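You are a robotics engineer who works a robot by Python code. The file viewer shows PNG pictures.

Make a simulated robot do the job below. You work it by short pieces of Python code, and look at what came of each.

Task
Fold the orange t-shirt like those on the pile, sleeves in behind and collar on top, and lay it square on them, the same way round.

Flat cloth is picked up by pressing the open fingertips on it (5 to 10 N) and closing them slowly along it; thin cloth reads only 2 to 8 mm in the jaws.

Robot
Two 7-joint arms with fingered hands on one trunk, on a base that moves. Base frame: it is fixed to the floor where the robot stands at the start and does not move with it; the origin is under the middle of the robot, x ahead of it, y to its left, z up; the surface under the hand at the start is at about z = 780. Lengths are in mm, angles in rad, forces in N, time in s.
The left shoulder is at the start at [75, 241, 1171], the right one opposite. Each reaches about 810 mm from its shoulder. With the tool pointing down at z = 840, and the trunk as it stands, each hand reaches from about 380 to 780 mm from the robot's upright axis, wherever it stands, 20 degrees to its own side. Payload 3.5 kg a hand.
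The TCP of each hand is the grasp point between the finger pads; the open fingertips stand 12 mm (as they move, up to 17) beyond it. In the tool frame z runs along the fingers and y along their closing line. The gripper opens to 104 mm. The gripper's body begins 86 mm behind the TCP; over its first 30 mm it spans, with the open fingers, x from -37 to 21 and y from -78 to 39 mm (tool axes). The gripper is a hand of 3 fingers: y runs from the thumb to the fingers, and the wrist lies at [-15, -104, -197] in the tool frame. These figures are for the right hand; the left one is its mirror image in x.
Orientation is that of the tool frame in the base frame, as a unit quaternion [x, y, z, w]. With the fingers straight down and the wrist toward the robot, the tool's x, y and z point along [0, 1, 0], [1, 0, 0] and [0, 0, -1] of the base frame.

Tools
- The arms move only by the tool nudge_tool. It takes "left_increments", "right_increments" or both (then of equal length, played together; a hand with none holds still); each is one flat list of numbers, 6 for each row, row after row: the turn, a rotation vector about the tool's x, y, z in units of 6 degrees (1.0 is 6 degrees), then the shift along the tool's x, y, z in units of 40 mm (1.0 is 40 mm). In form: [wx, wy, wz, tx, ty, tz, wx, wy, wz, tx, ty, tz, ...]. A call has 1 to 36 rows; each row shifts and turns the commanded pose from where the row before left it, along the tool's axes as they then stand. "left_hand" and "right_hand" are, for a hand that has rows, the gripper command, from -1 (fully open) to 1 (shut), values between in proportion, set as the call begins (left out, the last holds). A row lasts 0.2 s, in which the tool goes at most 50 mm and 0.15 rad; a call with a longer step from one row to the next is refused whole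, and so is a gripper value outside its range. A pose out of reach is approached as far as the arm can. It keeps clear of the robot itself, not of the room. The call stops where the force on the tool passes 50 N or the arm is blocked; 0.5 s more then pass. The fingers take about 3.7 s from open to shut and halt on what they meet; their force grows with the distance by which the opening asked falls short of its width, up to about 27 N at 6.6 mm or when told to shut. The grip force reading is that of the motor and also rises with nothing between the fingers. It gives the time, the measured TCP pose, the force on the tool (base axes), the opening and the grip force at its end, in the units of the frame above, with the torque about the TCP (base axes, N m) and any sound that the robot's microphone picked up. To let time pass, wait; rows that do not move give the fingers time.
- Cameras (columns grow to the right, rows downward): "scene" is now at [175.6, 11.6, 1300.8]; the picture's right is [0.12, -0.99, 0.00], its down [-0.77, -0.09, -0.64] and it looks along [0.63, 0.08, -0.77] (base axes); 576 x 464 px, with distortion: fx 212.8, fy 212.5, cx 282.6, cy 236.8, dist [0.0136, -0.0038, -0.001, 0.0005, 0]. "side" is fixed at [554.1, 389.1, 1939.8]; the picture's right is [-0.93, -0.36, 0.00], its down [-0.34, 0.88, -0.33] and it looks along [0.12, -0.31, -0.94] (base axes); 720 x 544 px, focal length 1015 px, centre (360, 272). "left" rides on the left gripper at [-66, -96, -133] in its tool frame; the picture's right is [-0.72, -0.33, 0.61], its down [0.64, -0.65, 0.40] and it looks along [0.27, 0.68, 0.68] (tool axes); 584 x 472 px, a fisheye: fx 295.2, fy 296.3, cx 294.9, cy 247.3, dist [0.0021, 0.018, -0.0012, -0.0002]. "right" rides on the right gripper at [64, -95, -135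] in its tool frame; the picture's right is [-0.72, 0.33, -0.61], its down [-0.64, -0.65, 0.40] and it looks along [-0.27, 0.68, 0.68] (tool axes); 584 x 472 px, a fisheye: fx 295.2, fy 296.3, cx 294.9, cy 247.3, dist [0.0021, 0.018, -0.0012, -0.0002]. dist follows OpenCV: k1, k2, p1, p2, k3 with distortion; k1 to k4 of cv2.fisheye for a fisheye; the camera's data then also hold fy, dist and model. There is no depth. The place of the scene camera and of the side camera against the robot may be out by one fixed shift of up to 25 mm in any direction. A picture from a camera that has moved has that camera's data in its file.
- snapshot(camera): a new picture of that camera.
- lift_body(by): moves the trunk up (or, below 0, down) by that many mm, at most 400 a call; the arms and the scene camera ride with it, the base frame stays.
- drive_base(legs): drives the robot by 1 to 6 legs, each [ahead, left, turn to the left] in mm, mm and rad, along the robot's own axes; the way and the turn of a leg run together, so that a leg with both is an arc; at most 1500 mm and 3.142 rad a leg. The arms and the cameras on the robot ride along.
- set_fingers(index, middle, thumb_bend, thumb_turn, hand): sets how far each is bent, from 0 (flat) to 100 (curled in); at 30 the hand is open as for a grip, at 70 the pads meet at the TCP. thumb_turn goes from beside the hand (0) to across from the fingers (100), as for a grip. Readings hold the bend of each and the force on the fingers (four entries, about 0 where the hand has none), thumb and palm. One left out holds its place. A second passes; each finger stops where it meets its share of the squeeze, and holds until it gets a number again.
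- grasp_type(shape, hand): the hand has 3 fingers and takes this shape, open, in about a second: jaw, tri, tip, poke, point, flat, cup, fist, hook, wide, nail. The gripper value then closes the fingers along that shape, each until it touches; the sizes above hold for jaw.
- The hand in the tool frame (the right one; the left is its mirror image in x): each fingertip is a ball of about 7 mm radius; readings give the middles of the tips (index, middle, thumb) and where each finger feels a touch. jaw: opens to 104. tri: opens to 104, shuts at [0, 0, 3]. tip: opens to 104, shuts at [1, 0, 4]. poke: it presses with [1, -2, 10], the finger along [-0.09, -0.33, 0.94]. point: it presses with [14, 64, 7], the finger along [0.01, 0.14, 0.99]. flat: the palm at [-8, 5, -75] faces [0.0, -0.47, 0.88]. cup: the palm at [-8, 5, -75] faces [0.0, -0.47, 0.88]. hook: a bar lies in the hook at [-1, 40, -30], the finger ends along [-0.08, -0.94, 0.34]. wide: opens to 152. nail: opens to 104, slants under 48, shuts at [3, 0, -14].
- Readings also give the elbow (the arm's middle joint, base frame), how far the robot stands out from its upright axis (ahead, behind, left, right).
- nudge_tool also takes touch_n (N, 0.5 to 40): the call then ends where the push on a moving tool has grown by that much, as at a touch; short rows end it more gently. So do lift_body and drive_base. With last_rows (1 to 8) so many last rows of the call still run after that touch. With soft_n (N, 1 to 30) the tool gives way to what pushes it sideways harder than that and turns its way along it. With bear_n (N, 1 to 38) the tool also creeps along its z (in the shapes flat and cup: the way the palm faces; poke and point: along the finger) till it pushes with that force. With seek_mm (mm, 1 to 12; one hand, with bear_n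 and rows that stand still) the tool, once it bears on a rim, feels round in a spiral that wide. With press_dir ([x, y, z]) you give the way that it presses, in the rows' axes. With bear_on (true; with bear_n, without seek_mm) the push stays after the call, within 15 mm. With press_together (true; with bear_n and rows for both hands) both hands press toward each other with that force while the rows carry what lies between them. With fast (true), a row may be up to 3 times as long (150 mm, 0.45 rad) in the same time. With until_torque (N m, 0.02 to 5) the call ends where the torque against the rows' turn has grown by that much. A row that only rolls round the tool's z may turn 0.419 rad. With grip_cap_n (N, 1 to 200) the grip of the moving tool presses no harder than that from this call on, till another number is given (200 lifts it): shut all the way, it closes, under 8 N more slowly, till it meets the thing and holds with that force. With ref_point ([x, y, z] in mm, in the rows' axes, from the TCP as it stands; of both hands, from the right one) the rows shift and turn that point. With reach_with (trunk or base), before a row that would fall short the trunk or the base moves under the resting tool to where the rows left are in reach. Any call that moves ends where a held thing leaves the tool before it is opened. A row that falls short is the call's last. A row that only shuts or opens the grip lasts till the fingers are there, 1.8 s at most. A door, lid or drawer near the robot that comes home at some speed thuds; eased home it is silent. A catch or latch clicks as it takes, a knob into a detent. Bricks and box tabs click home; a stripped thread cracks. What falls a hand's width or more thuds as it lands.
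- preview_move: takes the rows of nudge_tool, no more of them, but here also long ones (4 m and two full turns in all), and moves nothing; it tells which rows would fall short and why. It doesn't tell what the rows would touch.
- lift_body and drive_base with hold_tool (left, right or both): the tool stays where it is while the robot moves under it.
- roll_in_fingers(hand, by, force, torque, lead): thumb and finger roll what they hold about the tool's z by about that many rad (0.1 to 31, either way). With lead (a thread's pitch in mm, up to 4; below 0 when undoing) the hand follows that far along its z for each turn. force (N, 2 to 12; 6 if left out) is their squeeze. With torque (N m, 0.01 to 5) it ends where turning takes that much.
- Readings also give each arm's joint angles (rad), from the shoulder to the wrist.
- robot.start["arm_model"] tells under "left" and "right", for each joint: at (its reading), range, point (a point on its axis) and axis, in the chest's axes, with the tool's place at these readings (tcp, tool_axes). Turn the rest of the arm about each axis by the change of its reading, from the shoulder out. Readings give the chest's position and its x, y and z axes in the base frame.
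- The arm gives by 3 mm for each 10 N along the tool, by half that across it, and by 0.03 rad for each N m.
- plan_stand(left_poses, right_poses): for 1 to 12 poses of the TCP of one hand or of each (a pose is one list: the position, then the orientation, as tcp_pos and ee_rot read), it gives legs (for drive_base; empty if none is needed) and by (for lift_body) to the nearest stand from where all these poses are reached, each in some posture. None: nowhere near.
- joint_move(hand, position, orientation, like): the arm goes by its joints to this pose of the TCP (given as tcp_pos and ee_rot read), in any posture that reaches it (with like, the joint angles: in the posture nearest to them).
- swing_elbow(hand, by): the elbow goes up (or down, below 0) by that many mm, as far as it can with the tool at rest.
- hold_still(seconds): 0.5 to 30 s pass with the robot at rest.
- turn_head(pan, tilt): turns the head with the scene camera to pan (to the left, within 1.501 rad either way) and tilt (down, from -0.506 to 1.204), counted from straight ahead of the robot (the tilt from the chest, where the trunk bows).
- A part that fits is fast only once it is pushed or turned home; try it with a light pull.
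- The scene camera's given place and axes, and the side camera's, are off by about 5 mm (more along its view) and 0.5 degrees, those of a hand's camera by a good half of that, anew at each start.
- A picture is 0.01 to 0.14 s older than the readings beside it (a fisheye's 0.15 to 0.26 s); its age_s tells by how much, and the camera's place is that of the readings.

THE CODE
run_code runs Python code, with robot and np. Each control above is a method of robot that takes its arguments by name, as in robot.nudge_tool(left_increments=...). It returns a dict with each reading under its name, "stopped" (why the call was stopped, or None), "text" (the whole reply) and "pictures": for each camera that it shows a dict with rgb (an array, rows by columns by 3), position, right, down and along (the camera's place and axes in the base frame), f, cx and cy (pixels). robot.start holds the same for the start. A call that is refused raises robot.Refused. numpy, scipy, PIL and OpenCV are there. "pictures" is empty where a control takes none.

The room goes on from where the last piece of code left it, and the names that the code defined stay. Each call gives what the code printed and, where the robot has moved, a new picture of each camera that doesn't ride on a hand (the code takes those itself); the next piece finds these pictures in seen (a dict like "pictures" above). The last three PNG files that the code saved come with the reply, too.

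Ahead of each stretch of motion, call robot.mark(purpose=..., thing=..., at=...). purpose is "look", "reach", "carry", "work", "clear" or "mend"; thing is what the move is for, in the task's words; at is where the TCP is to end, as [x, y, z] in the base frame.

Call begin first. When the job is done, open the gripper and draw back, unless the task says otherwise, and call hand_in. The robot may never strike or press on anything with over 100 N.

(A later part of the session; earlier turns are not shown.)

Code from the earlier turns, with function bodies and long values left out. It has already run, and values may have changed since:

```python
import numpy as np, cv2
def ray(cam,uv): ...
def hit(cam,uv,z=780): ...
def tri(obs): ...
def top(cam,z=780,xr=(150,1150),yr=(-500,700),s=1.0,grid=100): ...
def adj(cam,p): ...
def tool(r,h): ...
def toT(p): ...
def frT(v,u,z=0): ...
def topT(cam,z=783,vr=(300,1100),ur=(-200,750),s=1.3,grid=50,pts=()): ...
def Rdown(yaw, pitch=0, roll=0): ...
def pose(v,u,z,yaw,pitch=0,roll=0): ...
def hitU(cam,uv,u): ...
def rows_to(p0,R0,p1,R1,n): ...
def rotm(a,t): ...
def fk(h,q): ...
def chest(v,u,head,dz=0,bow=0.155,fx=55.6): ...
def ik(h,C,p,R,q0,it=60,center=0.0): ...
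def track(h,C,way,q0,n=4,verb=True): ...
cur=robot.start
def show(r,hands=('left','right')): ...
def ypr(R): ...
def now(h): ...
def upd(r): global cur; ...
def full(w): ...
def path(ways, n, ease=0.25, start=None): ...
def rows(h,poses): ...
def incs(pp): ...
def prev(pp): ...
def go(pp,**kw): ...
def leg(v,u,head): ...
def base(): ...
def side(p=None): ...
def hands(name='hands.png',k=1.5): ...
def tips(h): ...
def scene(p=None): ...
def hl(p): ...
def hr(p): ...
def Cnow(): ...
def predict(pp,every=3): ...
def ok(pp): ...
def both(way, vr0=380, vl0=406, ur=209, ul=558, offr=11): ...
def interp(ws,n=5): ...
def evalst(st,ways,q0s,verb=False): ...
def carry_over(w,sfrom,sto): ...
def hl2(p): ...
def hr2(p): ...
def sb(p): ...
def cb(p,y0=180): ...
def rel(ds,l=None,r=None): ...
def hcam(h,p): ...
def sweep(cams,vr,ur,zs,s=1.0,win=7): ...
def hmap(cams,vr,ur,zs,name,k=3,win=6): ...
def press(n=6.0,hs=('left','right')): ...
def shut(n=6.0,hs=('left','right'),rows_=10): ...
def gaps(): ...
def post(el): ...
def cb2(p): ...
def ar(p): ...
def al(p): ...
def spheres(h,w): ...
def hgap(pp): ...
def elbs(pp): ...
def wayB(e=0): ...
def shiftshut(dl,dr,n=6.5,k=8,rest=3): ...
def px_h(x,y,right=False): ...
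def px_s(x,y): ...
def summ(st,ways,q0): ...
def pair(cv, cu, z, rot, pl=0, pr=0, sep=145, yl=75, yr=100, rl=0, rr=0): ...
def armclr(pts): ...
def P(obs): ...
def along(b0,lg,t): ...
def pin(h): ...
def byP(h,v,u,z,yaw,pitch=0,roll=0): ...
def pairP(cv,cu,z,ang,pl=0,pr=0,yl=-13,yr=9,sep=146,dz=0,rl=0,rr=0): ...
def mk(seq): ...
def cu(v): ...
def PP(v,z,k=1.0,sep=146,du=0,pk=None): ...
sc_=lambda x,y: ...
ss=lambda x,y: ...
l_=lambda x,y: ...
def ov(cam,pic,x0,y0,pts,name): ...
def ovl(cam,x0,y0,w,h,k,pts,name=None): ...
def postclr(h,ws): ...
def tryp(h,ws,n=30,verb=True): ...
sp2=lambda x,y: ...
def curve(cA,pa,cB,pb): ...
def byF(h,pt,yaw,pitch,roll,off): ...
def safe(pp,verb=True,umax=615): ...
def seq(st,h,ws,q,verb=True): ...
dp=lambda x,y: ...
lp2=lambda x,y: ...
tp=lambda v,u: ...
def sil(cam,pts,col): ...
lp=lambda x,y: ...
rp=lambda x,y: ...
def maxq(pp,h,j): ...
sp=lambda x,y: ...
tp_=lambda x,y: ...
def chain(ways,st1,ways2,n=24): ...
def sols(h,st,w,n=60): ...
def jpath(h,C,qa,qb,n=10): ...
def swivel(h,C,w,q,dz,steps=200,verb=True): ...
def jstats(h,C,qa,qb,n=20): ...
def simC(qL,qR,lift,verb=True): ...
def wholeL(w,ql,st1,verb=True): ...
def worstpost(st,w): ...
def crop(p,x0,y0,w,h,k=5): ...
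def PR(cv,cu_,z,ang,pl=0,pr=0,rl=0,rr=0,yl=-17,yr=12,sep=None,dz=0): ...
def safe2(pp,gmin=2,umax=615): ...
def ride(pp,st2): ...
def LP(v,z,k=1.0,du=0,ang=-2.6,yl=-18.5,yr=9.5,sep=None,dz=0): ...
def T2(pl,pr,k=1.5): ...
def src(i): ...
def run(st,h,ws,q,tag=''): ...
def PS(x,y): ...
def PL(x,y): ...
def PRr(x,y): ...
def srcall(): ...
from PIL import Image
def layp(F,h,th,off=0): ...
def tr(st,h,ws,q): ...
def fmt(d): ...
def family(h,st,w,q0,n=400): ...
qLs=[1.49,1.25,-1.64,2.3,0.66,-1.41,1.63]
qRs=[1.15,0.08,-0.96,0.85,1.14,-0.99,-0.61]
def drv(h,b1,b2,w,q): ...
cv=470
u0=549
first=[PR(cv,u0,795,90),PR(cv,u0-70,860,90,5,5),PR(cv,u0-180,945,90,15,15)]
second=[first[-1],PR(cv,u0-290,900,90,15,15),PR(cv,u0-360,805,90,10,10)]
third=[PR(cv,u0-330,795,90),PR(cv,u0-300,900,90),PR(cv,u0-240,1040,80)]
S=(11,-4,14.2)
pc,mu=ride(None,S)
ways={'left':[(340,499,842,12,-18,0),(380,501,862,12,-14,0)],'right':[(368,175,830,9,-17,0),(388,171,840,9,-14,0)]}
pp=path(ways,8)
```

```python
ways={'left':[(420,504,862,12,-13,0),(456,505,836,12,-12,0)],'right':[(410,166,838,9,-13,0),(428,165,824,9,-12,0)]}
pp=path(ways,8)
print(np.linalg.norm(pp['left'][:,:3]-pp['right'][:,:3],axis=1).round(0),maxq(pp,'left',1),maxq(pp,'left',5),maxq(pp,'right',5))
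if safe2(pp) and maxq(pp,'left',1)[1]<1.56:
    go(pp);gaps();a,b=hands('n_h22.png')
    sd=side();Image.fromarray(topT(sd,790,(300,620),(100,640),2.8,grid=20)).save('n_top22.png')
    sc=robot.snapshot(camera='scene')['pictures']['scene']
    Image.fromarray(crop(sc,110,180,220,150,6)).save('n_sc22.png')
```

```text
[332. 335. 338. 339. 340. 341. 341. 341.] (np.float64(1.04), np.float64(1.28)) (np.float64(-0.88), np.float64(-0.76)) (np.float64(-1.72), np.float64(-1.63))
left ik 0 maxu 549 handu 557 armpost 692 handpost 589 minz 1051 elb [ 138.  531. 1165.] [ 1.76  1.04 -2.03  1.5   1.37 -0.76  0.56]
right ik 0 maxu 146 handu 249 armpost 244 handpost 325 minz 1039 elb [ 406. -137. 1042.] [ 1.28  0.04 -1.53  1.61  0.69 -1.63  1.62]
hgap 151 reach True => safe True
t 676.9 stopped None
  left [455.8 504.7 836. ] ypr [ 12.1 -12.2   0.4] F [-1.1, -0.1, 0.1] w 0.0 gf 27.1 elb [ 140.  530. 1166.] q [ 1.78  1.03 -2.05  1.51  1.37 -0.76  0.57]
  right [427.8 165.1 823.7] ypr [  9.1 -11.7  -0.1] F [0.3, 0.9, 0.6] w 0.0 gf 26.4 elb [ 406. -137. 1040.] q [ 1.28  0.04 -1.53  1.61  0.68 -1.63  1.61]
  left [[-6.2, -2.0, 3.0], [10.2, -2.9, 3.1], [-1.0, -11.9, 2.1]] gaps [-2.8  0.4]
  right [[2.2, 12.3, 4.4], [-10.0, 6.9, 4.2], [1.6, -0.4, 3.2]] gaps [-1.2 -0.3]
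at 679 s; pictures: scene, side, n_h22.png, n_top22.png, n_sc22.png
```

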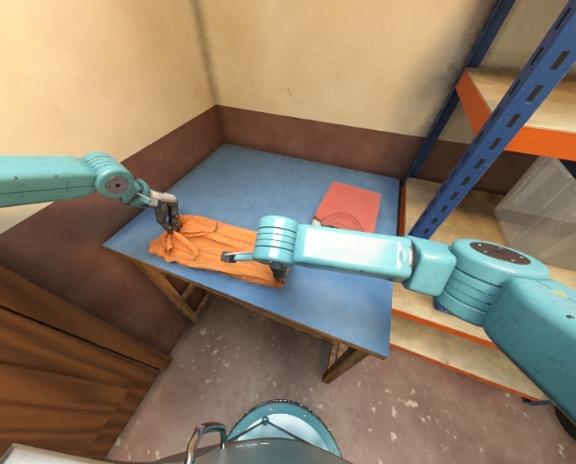

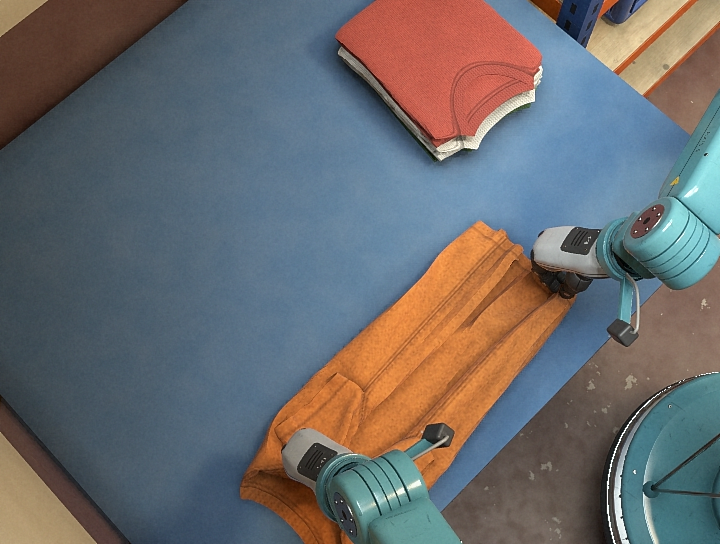

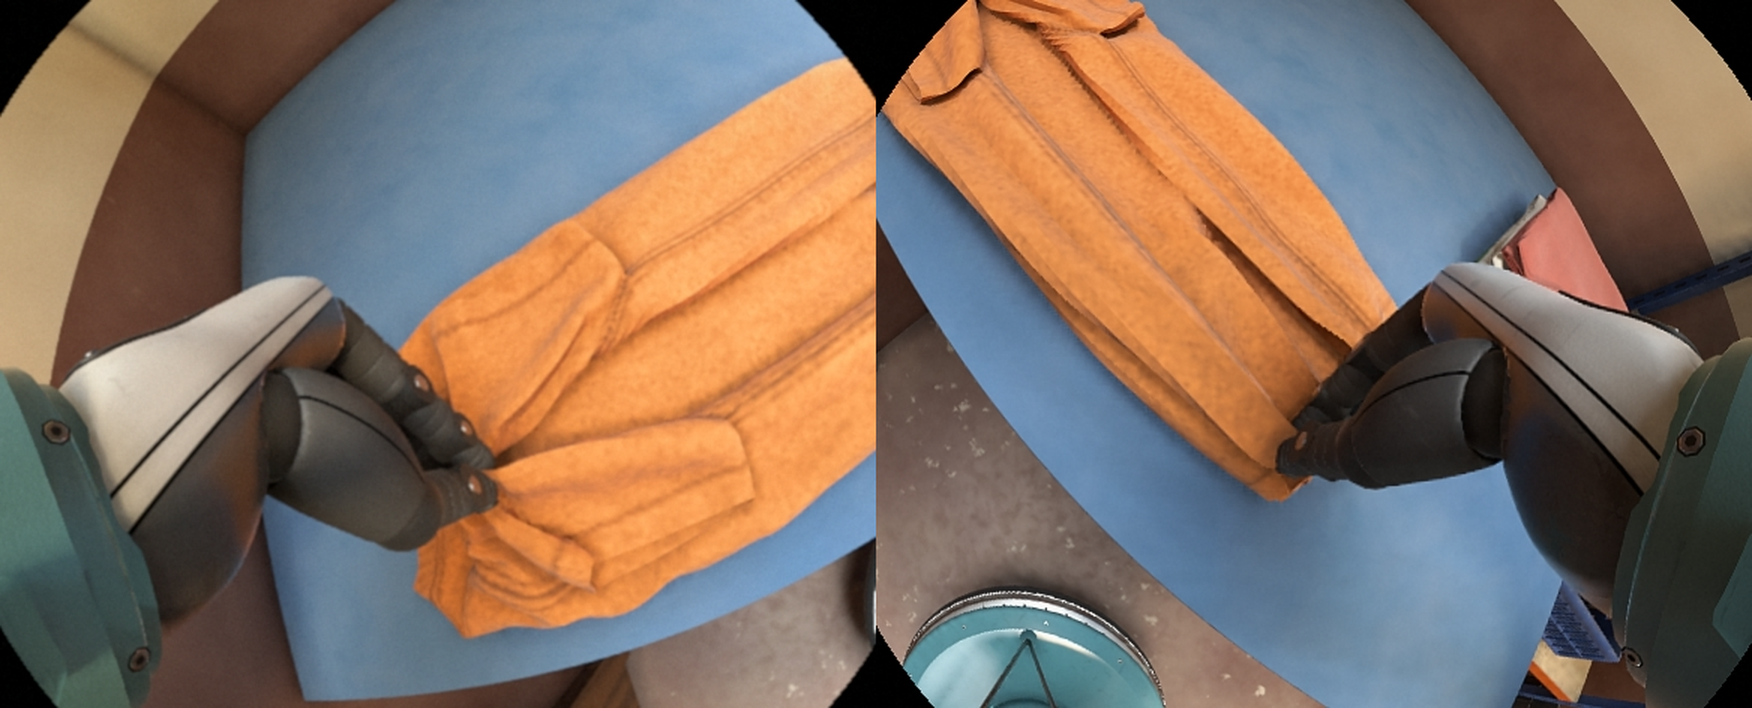

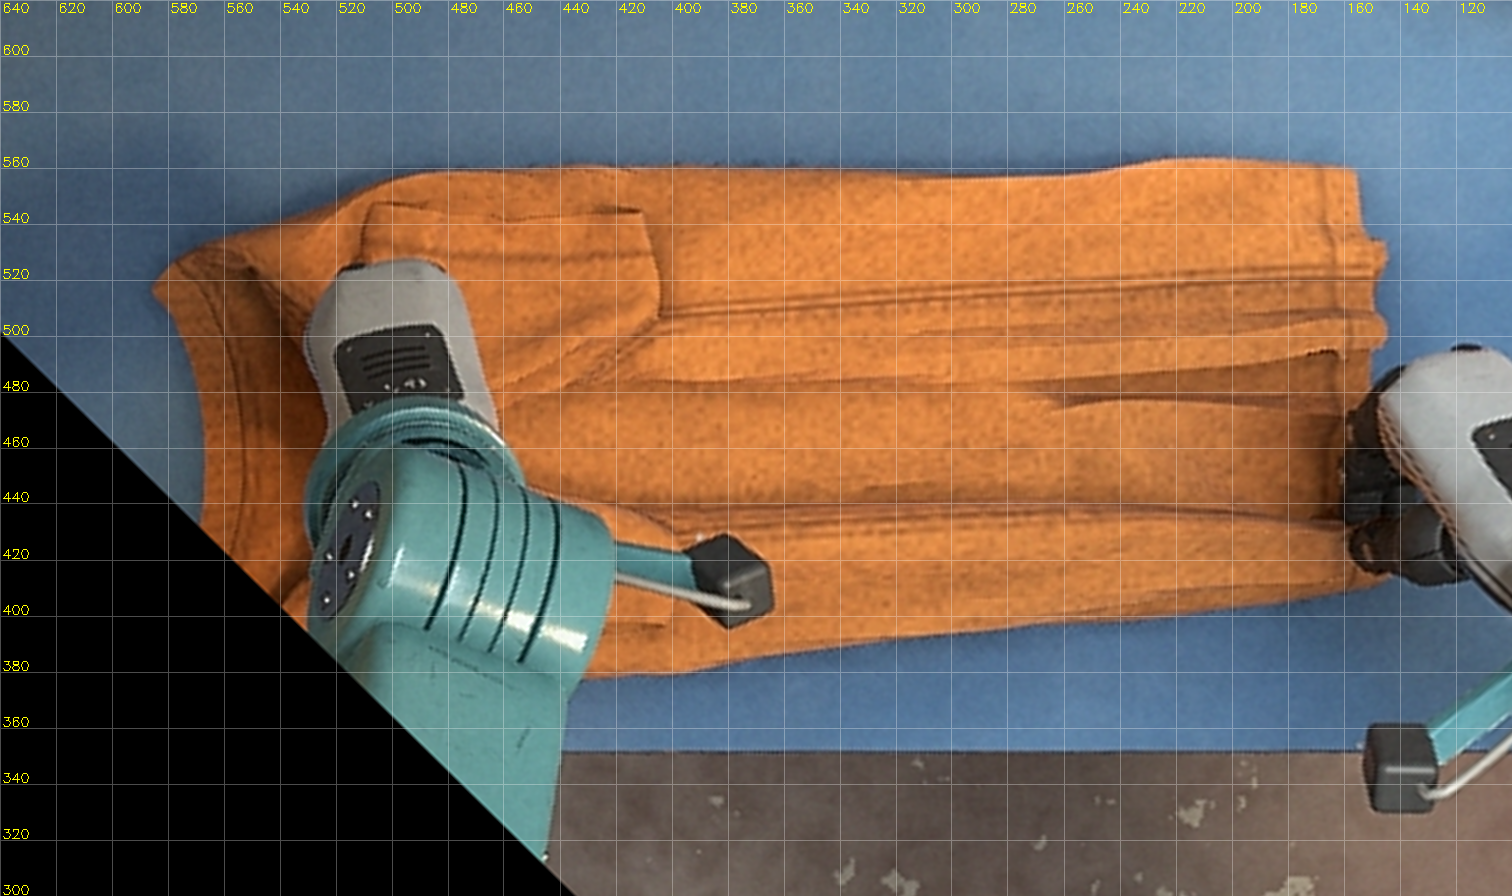

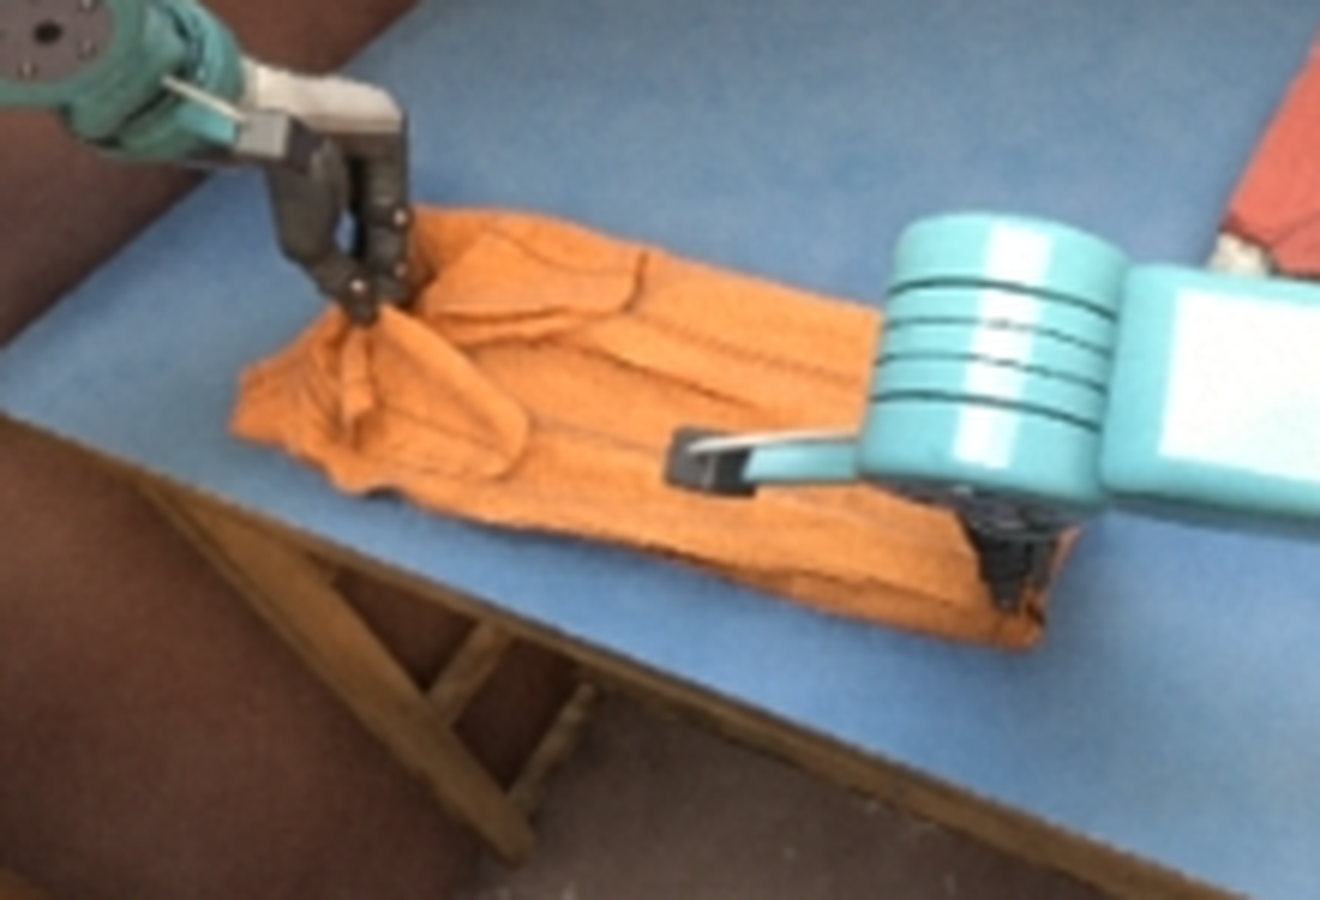

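```python
cl=hcam('left',a);cr=hcam('right',b)
Image.fromarray(np.hstack([topT(cl,789,(350,500),(400,600),5,grid=20),topT(cr,789,(350,500),(130,300),5,grid=20)])).save('n_t22.png')
```

```text
at 679 s; pictures: n_t22.png
```

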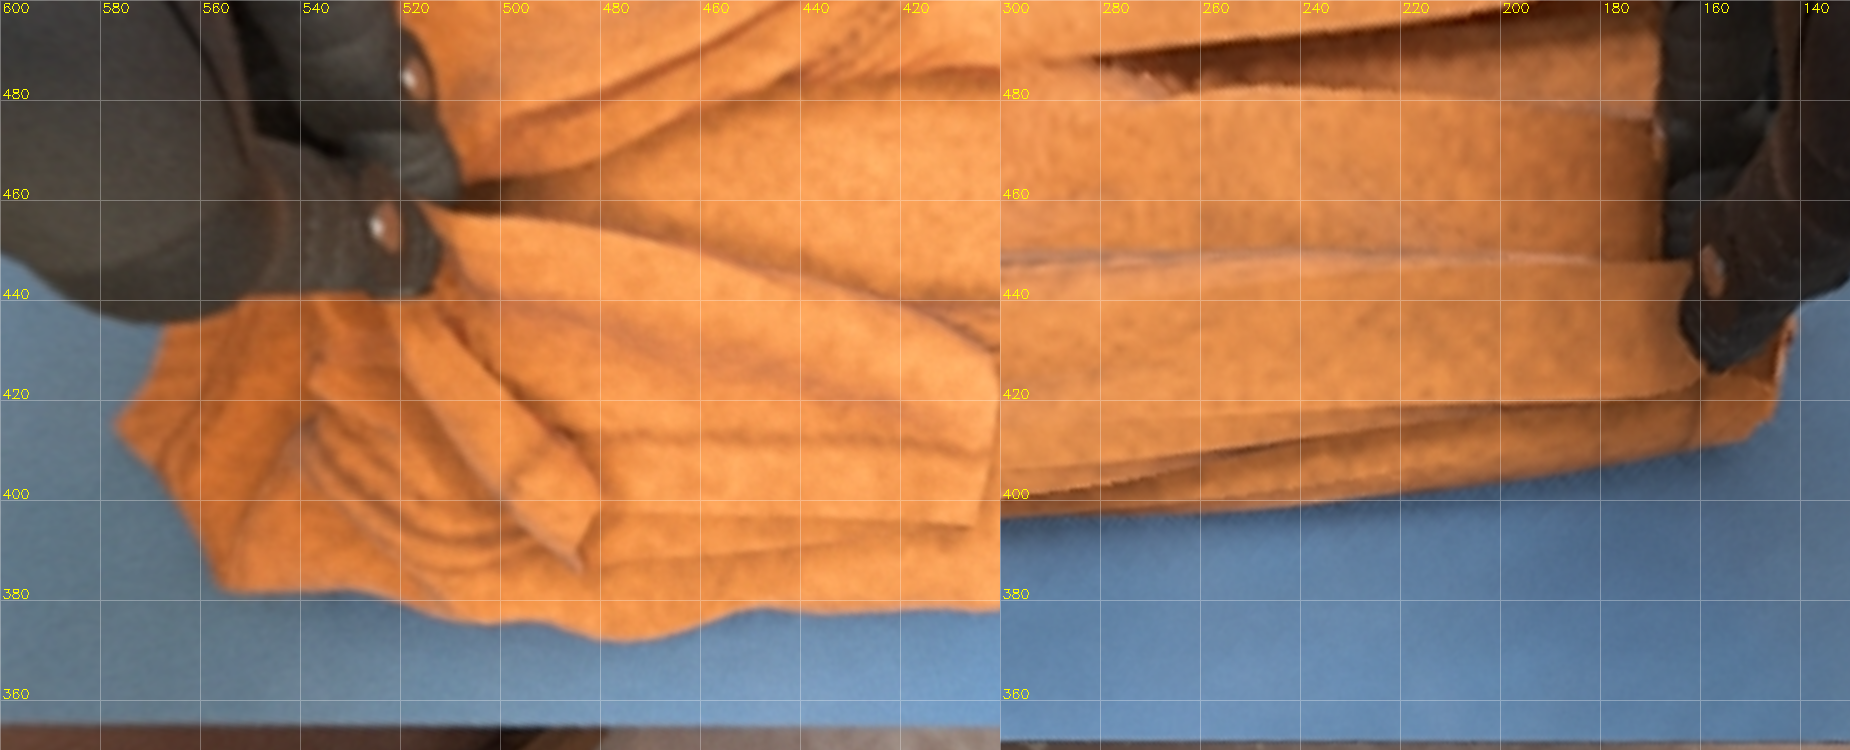

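```python
ways={'left':[(476,503.5,825,12,-11,0),(485,502.5,811,12,-8,0)],'right':[(429,165,814,9,-11,0),(429,165,804,9,-8,0)]}
pp=path(ways,6)
print(np.linalg.norm(pp['left'][:,:3]-pp['right'][:,:3],axis=1).round(0),maxq(pp,'left',1),maxq(pp,'left',5),maxq(pp,'right',5))
if safe2(pp) and maxq(pp,'left',1)[1]<1.56:
    go(pp);gaps();a,b=hands('n_h23.png')
    sd=side();Image.fromarray(topT(sd,790,(300,620),(100,640),2.8,grid=20)).save('n_top23.png')
    cl=hcam('left',a);cr=hcam('right',b)
    Image.fromarray(np.hstack([topT(cl,789,(350,500),(400,600),5,grid=20),topT(cr,789,(350,500),(130,300),5,grid=20)])).save('n_t23.png')
```

```text
[341. 342. 342. 342. 342. 342.] (np.float64(0.96), np.float64(1.02)) (np.float64(-0.75), np.float64(-0.63)) (np.float64(-1.63), np.float64(-1.61))
left ik 0 maxu 529 handu 556 armpost 681 handpost 578 minz 1021 elb [ 161.  520. 1152.] [ 1.7   0.96 -2.05  1.41  1.32 -0.63  0.62]
right ik 0 maxu 140 handu 244 armpost 246 handpost 325 minz 1014 elb [ 401. -138. 1031.] [ 1.25  0.04 -1.59  1.61  0.59 -1.61  1.66]
hgap 165 reach True => safe True
t 680.8 stopped None
  left [485.5 502.6 810.7] ypr [11.9 -7.8 -0.2] F [-0.6, 0.0, 0.4] w 0.0 gf 26.8 elb [ 161.  520. 1151.] q [ 1.69  0.96 -2.04  1.4   1.31 -0.62  0.62]
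  right [429.6 164.8 804.6] ypr [ 9.  -8.4 -0. ] F [0.3, 0.7, 1.2] w 0.0 gf 26.9 elb [ 401. -137. 1034.] q [ 1.26  0.04 -1.6   1.61  0.6  -1.59  1.66]
  left [[-6.2, -2.0, 3.0], [10.2, -2.9, 3.1], [-1.0, -11.9, 2.1]] gaps [-2.8  0.4]
  right [[2.2, 12.3, 4.4], [-10.0, 6.9, 4.2], [1.6, -0.4, 3.2]] gaps [-1.2 -0.3]
at 682 s; pictures: scene, side, n_h23.png, n_top23.png, n_t23.png
```

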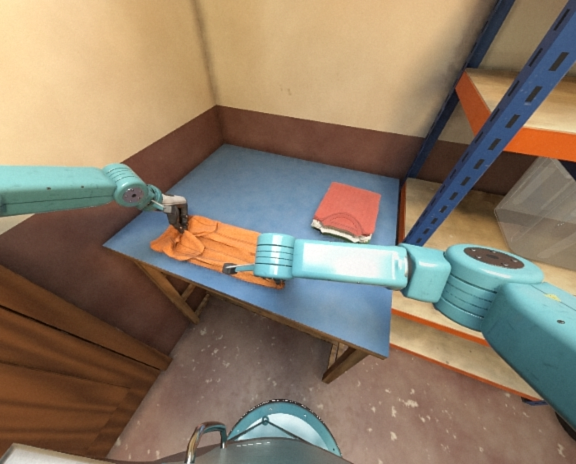

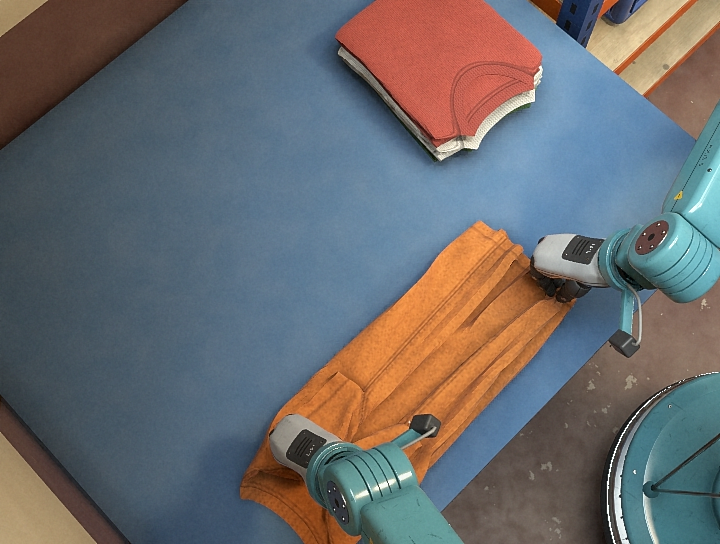

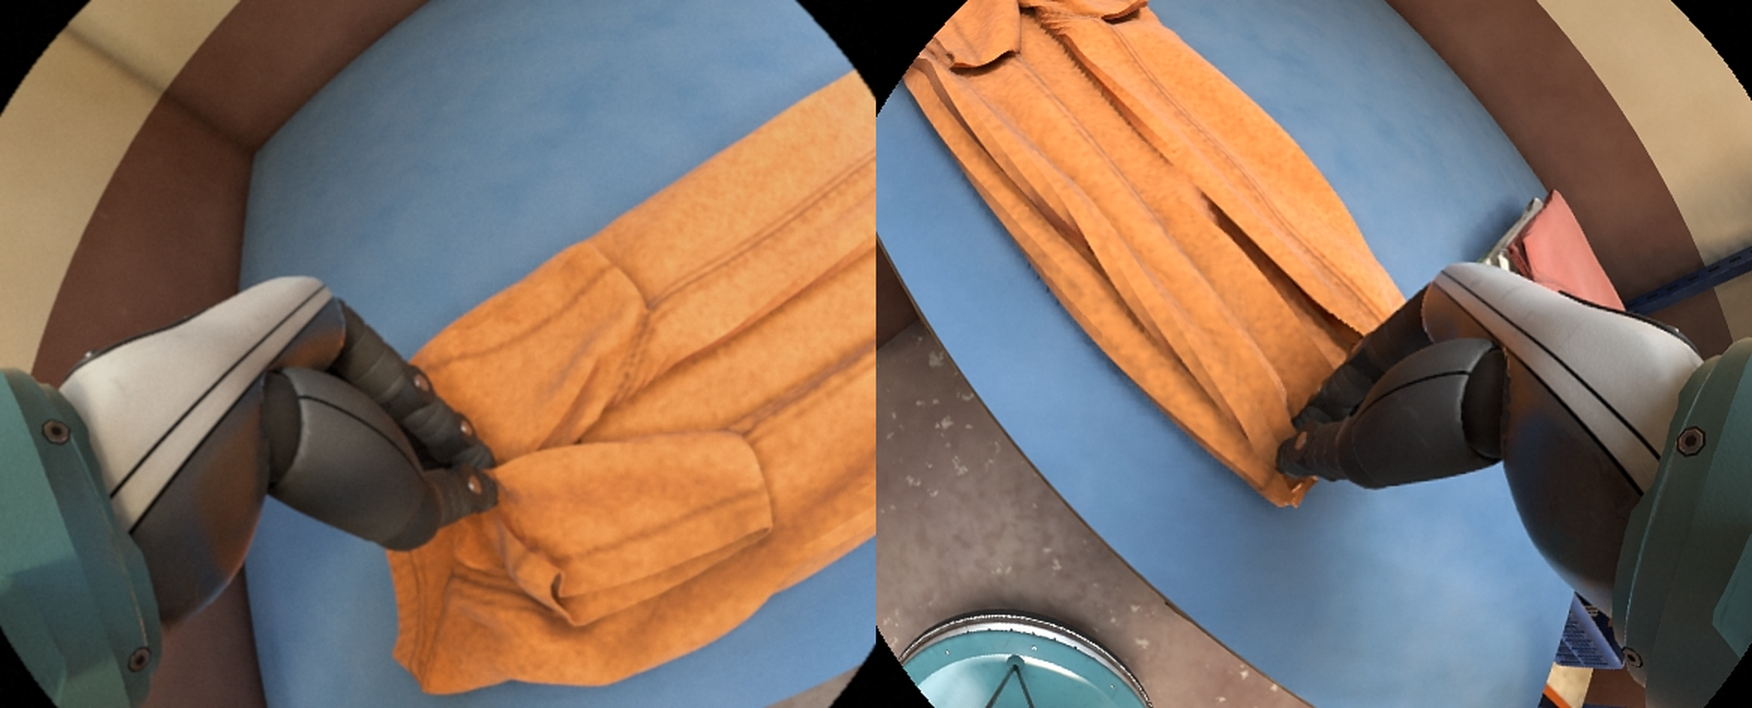

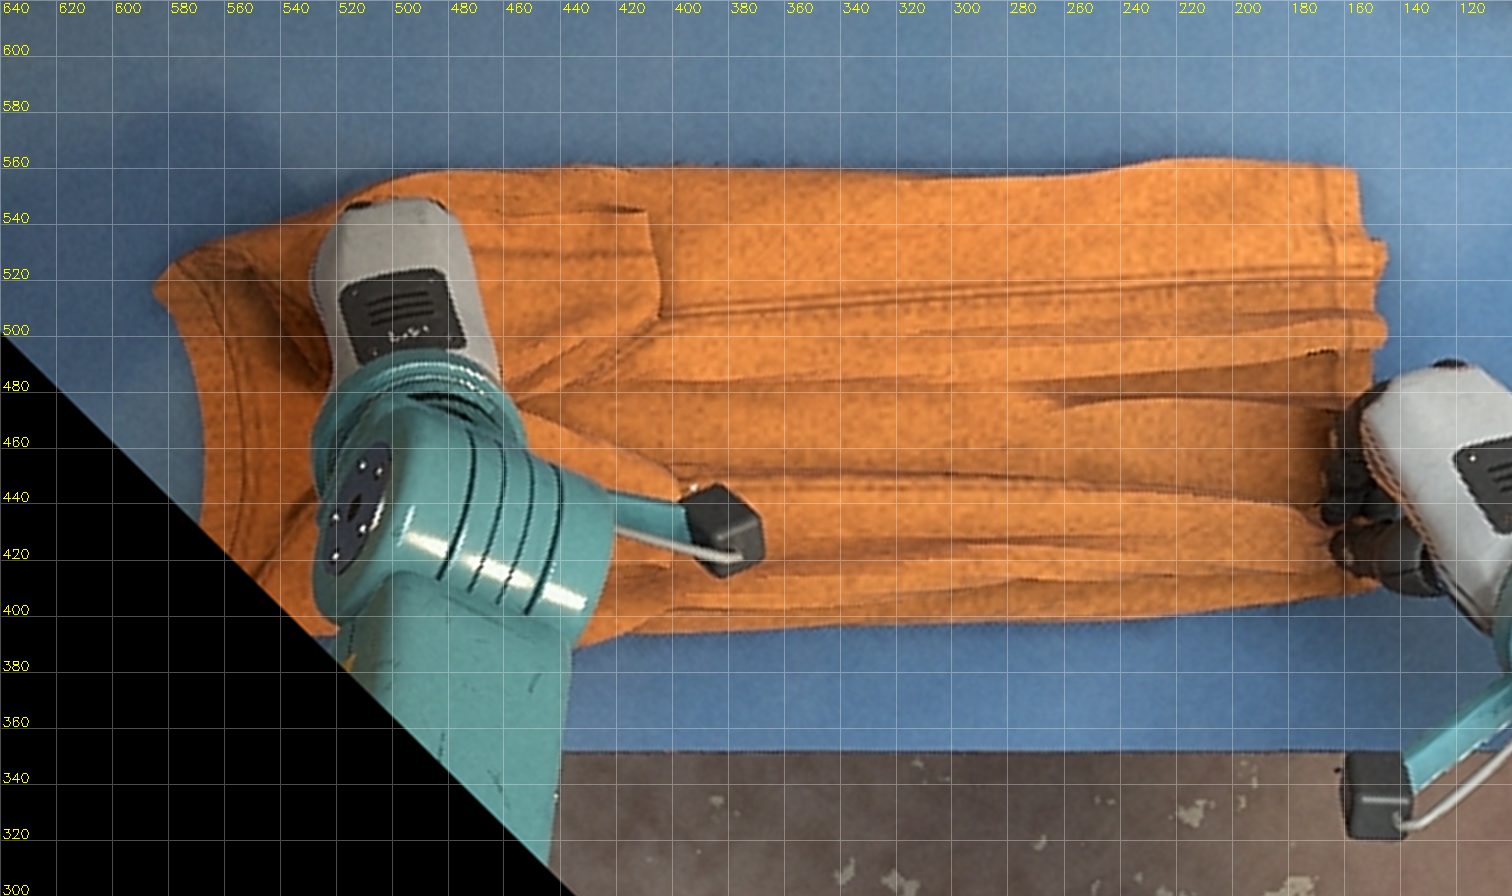

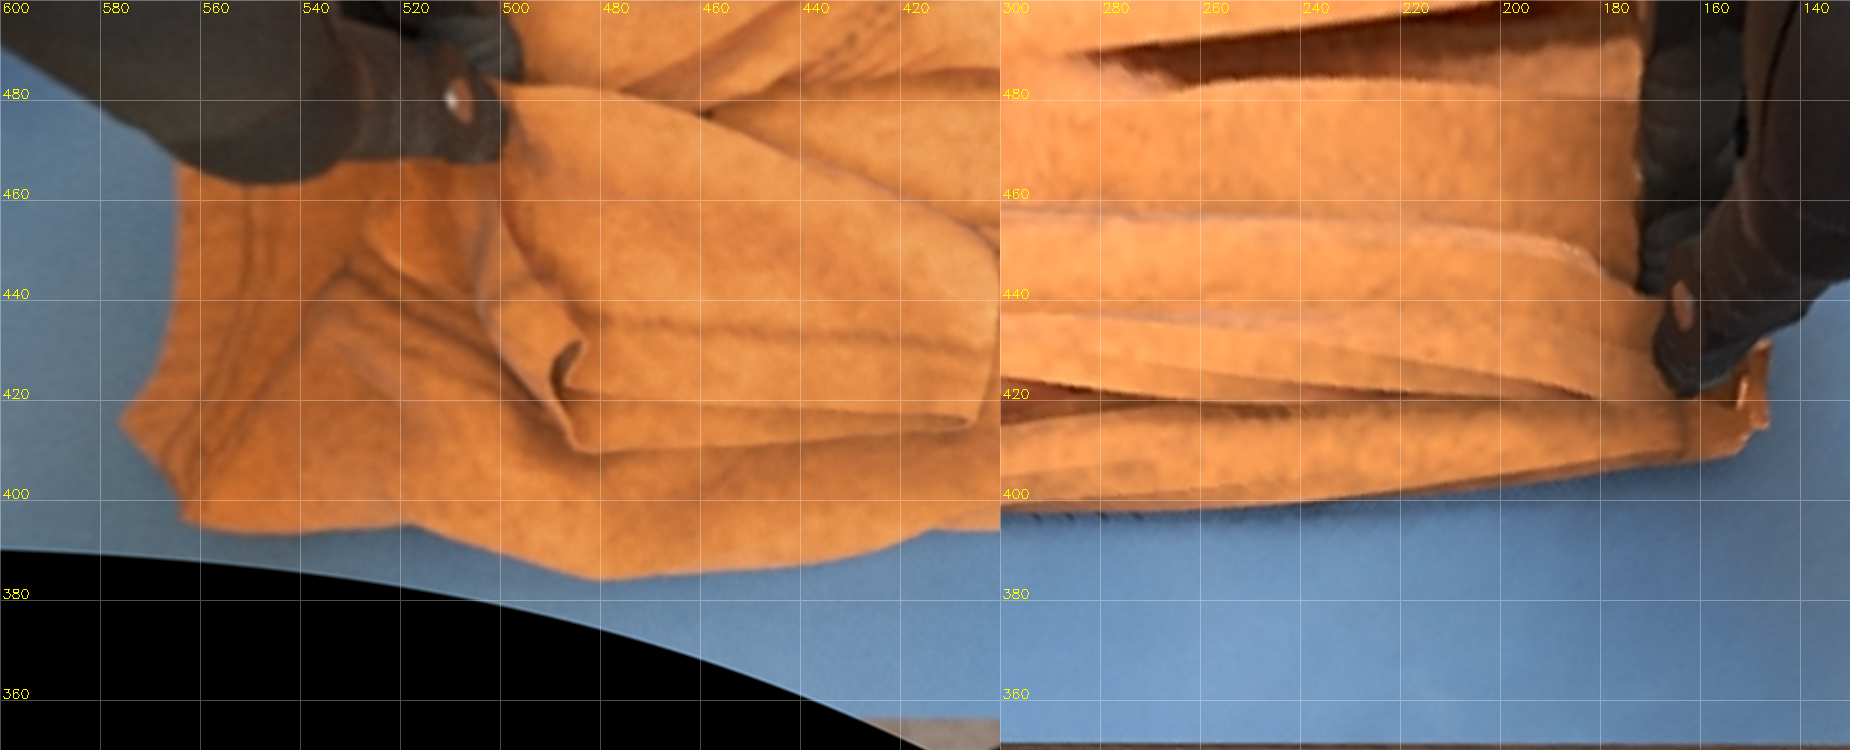

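```python
for sep in (122,126):
  for yl,yr,rl,rr in ((73,102,0,0),(68,104,0,0),(64,104,0,0),(68,102,3,-3),(68,102,-3,3),(64,100,0,0),(60,100,0,0)):
    print(sep,yl,yr,rl,rr,round(hgap({'left':[full((409,541,795,yl,0,rl))],'right':[full((409+sep,549,795,yr,0,rr))]})),end=' | ')
  print()
qL=np.array(cur['left_joint angles']);qR=np.array(cur['right_joint angles']);b0=tuple(base())
Lp=(409,541,795,66,0,0);Rp=(532,549,795,103,0,0)
Lh=(425,520,870,45,0,0)
d=tr(b0,'left',[now('left'),(480,503,850,14,-4,0),Lh],qL);print('L pre',fmt(d),d['q'].round(2))
for b1 in [(100,125,36),(110,125,36),(115,115,38)]:
    print(b1)
    F=family('left',b0,full(Lh),d['q'])
    for f in F[::max(1,len(F)//6)]:
        q,s_=drv('left',b0,b1,full(Lh),f[0]);d2=tr(b1,'left',[Lh,Lp],q)
        print('   ',f[1].round(0),s_,fmt(d2),d2['q'].round(2))
    Rh=(545,470,880,78,0,0);R0=carry_over(Rh,b1,b0)
    dr=tr(b0,'right',[now('right'),(440,165,850,12,-4,0),R0],qR);d2=tr(b1,'right',[Rh,Rp],dr['q']);print('   R',R0.round(0),fmt(dr),'|',fmt(d2),d2['q'].round(2))
```

```text
122 73 102 0 0 -2 | 122 68 104 0 0 13 | 122 64 104 0 0 21 | 122 68 102 3 -3 -4 | 122 68 102 -3 3 23 | 122 64 100 0 0 14 | 122 60 100 0 0 23 | 
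126 73 102 0 0 2 | 126 68 104 0 0 17 | 126 64 104 0 0 25 | 126 68 102 3 -3 0 | 126 68 102 -3 3 27 | 126 64 100 0 0 18 | 126 60 100 0 0 27 | 
L pre e  0 u542 p668 q2 1.18 q4 1.4-1.9 m0.53 ah433 q6 0.62 [ 1.79  1.18 -2.    1.86  0.79 -1.08  1.53]
(100, 125, 36)
    [244. 215. 964.] drive e0 u323 p554 e  0 u323 p654 q2 -0.37 q4 1.9-2.1 m0.03 ah390 q6 1.45 [ 0.26 -0.37 -0.13  1.88 -0.7  -1.45  0.48]
    [168. 303. 910.] drive e0 u331 p651 e  0 u331 p654 q2 -0.34 q4 1.9-2.1 m0.03 ah390 q6 1.45 [ 0.26 -0.37 -0.13  1.88 -0.7  -1.45  0.48]
    [101. 413. 929.] drive e0 u468 p668 e  0 u468 p658 q2 0.14 q4 1.9-2.1 m0.19 ah390 q6 1.72 [ 0.42  0.1  -0.52  1.88 -0.34 -1.72  0.94]
    [  70.  501. 1012.] drive e0 u559 p668 e  0 u559 p658 q2 0.43 q4 1.9-2.1 m0.22 ah390 q6 1.78 [ 0.66  0.38 -0.88  1.88 -0.   -1.78  1.33]
    [  73.  535. 1090.] drive e0 u613 p668 e  0 u613 p658 q2 0.60 q4 1.9-2.1 m0.27 ah390 q6 1.67 [ 0.97  0.53 -1.27  1.88  0.28 -1.74  1.67]
    [  85.  543. 1144.] drive e0 u639 p668 e  0 u639 p658 q2 0.63 q4 1.9-2.1 m0.42 ah390 q6 1.47 [ 1.36  0.56 -1.75  1.88  0.55 -1.59  2.  ]
    [ 109.  536. 1202.] drive e0 u626 p668 e  0 u626 p658 q2 0.50 q4 1.9-2.1 m0.38 ah390 q6 1.22 [ 1.71  0.43 -2.19  1.88  0.77 -1.36  2.29]
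   R [552. 151. 880.  56.   0.   0.] e  0 u-138 p187 q2 0.32 q4 1.5-1.7 m0.36 ah367 q6 0.93 | e  0 u196 p236 q2 0.32 q4 0.5-1.5 m0.25 ah495 q6 0.75 [ 1.35 -0.15 -1.44  0.54  1.61 -0.79 -0.66]
(110, 125, 36)
    [244. 215. 964.] drive e0 u320 p553 e  0 u320 p652 q2 -0.37 q4 1.9-2.1 m0.03 ah381 q6 1.45 [ 0.24 -0.37 -0.12  1.92 -0.7  -1.45  0.45]
    [168. 303. 910.] drive e0 u329 p651 e  0 u329 p653 q2 -0.33 q4 1.9-2.1 m0.04 ah381 q6 1.45 [ 0.24 -0.36 -0.13  1.92 -0.69 -1.45  0.46]
    [101. 413. 929.] drive e0 u468 p668 e  0 u468 p658 q2 0.16 q4 1.9-2.1 m0.18 ah381 q6 1.72 [ 0.4   0.12 -0.51  1.92 -0.33 -1.72  0.93]
    [  70.  501. 1012.] drive e0 u561 p668 e  0 u561 p658 q2 0.46 q4 1.9-2.1 m0.21 ah381 q6 1.79 [ 0.64  0.41 -0.87  1.92 -0.   -1.79  1.34]
    [  73.  535. 1090.] drive e0 u616 p668 e  0 u616 p658 q2 0.62 q4 1.9-2.1 m0.26 ah381 q6 1.68 [ 0.96  0.56 -1.27  1.92  0.28 -1.74  1.68]
    [  85.  543. 1144.] drive e0 u642 p668 e  0 u642 p658 q2 0.66 q4 1.9-2.1 m0.41 ah381 q6 1.48 [ 1.36  0.58 -1.75  1.92  0.54 -1.6   2.01]
    [ 109.  536. 1202.] drive e0 u629 p668 e  0 u629 p658 q2 0.53 q4 1.9-2.1 m0.37 ah381 q6 1.23 [ 1.71  0.45 -2.19  1.92  0.75 -1.38  2.3 ]
   R [543. 155. 880.  56.   0.   0.] e  0 u-138 p191 q2 0.32 q4 1.5-1.7 m0.36 ah367 q6 0.94 | e  0 u190 p233 q2 0.32 q4 0.6-1.5 m0.28 ah487 q6 0.74 [ 1.34 -0.13 -1.48  0.62  1.58 -0.77 -0.58]
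(115, 115, 38)
    [244. 215. 964.] drive e0 u315 p553 e  0 u315 p650 q2 -0.37 q4 1.9-2.1 m0.03 ah388 q6 1.44 [ 0.26 -0.37 -0.12  1.9  -0.68 -1.44  0.43]
    [168. 303. 910.] drive e0 u324 p651 e  0 u324 p651 q2 -0.33 q4 1.9-2.1 m0.04 ah388 q6 1.44 [ 0.26 -0.36 -0.13  1.9  -0.67 -1.44  0.44]
    [101. 413. 929.] drive e0 u460 p668 e  0 u460 p658 q2 0.15 q4 1.9-2.1 m0.20 ah388 q6 1.70 [ 0.42  0.11 -0.52  1.9  -0.32 -1.7   0.91]
    [  70.  501. 1012.] drive e0 u550 p668 e  0 u550 p658 q2 0.45 q4 1.9-2.1 m0.24 ah388 q6 1.76 [ 0.66  0.4  -0.88  1.9   0.01 -1.76  1.31]
    [  73.  535. 1090.] drive e0 u605 p668 e  0 u605 p658 q2 0.61 q4 1.9-2.1 m0.29 ah388 q6 1.65 [ 0.97  0.55 -1.27  1.9   0.28 -1.71  1.64]
    [  85.  543. 1144.] drive e0 u631 p668 e  0 u631 p658 q2 0.65 q4 1.9-2.1 m0.44 ah388 q6 1.45 [ 1.36  0.57 -1.75  1.9   0.54 -1.57  1.98]
    [ 109.  536. 1202.] drive e0 u619 p668 e  0 u619 p658 q2 0.52 q4 1.9-2.1 m0.38 ah388 q6 1.20 [ 1.71  0.44 -2.19  1.9   0.75 -1.35  2.26]
   R [547. 147. 880.  54.   0.   0.] e  0 u-138 p190 q2 0.34 q4 1.5-1.7 m0.36 ah367 q6 0.95 | e  0 u187 p231 q2 0.34 q4 0.7-1.5 m0.31 ah487 q6 0.74 [ 1.35 -0.09 -1.48  0.65  1.56 -0.76 -0.53]
at 682 s; pictures: none, as the robot has not moved
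```

```python
b1=(112,118,37);Lh=(425,520,870,45,0,0);Rh=(545,470,880,78,0,0);R0=carry_over(Rh,b1,tuple(base()))
p1=path({'left':[(485.5,502.6,814,12,-4,0)],'right':[(430,165,808,9,-4,0)]},5,ease=0)
p2=path({'left':[(483,503,842,14,-2,0),Lh],'right':[(432,165,840,11,-2,0),R0]},13,start={h:p1[h][-1] for h in p1})
pp={h:np.vstack([p1[h],p2[h]]) for h in p1}
print(maxq(pp,'left',1),maxq(pp,'left',5),maxq(pp,'right',5))
if safe2(pp) and maxq(pp,'left',1)[1]<1.56:
    robot.mark(purpose='reach',thing='orange t-shirt',at=[float(x) for x in frT(409,541,795)])
    go(pp,left_hand=0.35,right_hand=0.35);a,b=hands('n_h24.png')
    sd=side();Image.fromarray(topT(sd,790,(300,620),(100,640),2.8,grid=20)).save('n_top24.png')
    sc=robot.snapshot(camera='scene')['pictures']['scene']
    Image.fromarray(crop(sc,110,180,220,150,6)).save('n_sc24.png')
```

```text
(np.float64(0.96), np.float64(1.2)) (np.float64(-1.09), np.float64(-0.58)) (np.float64(-1.67), np.float64(-0.94))
left ik 0 maxu 544 handu 566 armpost 668 handpost 567 minz 1018 elb [  93.  544. 1166.] [ 1.76  1.2  -1.97  1.87  0.78 -1.09  1.52]
right ik 0 maxu 138 handu 242 armpost 190 handpost 196 minz 1012 elb [ 439. -214. 1105.] [ 1.5   0.32 -1.57  1.52  1.   -0.94  0.62]
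hgap 169 reach True => safe True
t 686.1 stopped None
  left [424.4 519.5 870.3] ypr [45.1 -0.1  0.2] F [0.1, 0.1, -0.4] w 34.3 gf 0.1 elb [  94.  544. 1165.] q [ 1.76  1.2  -1.96  1.88  0.78 -1.1   1.52]
  right [545.7 151.9 880.1] ypr [54.9  0.1 -0.1] F [-0.5, 1.1, 0.6] w 33.0 gf 0.0 elb [ 439. -215. 1103.] q [ 1.49  0.32 -1.56  1.53  0.98 -0.95  0.63]
at 686 s; pictures: scene, side, n_h24.png, n_top24.png, n_sc24.png
```

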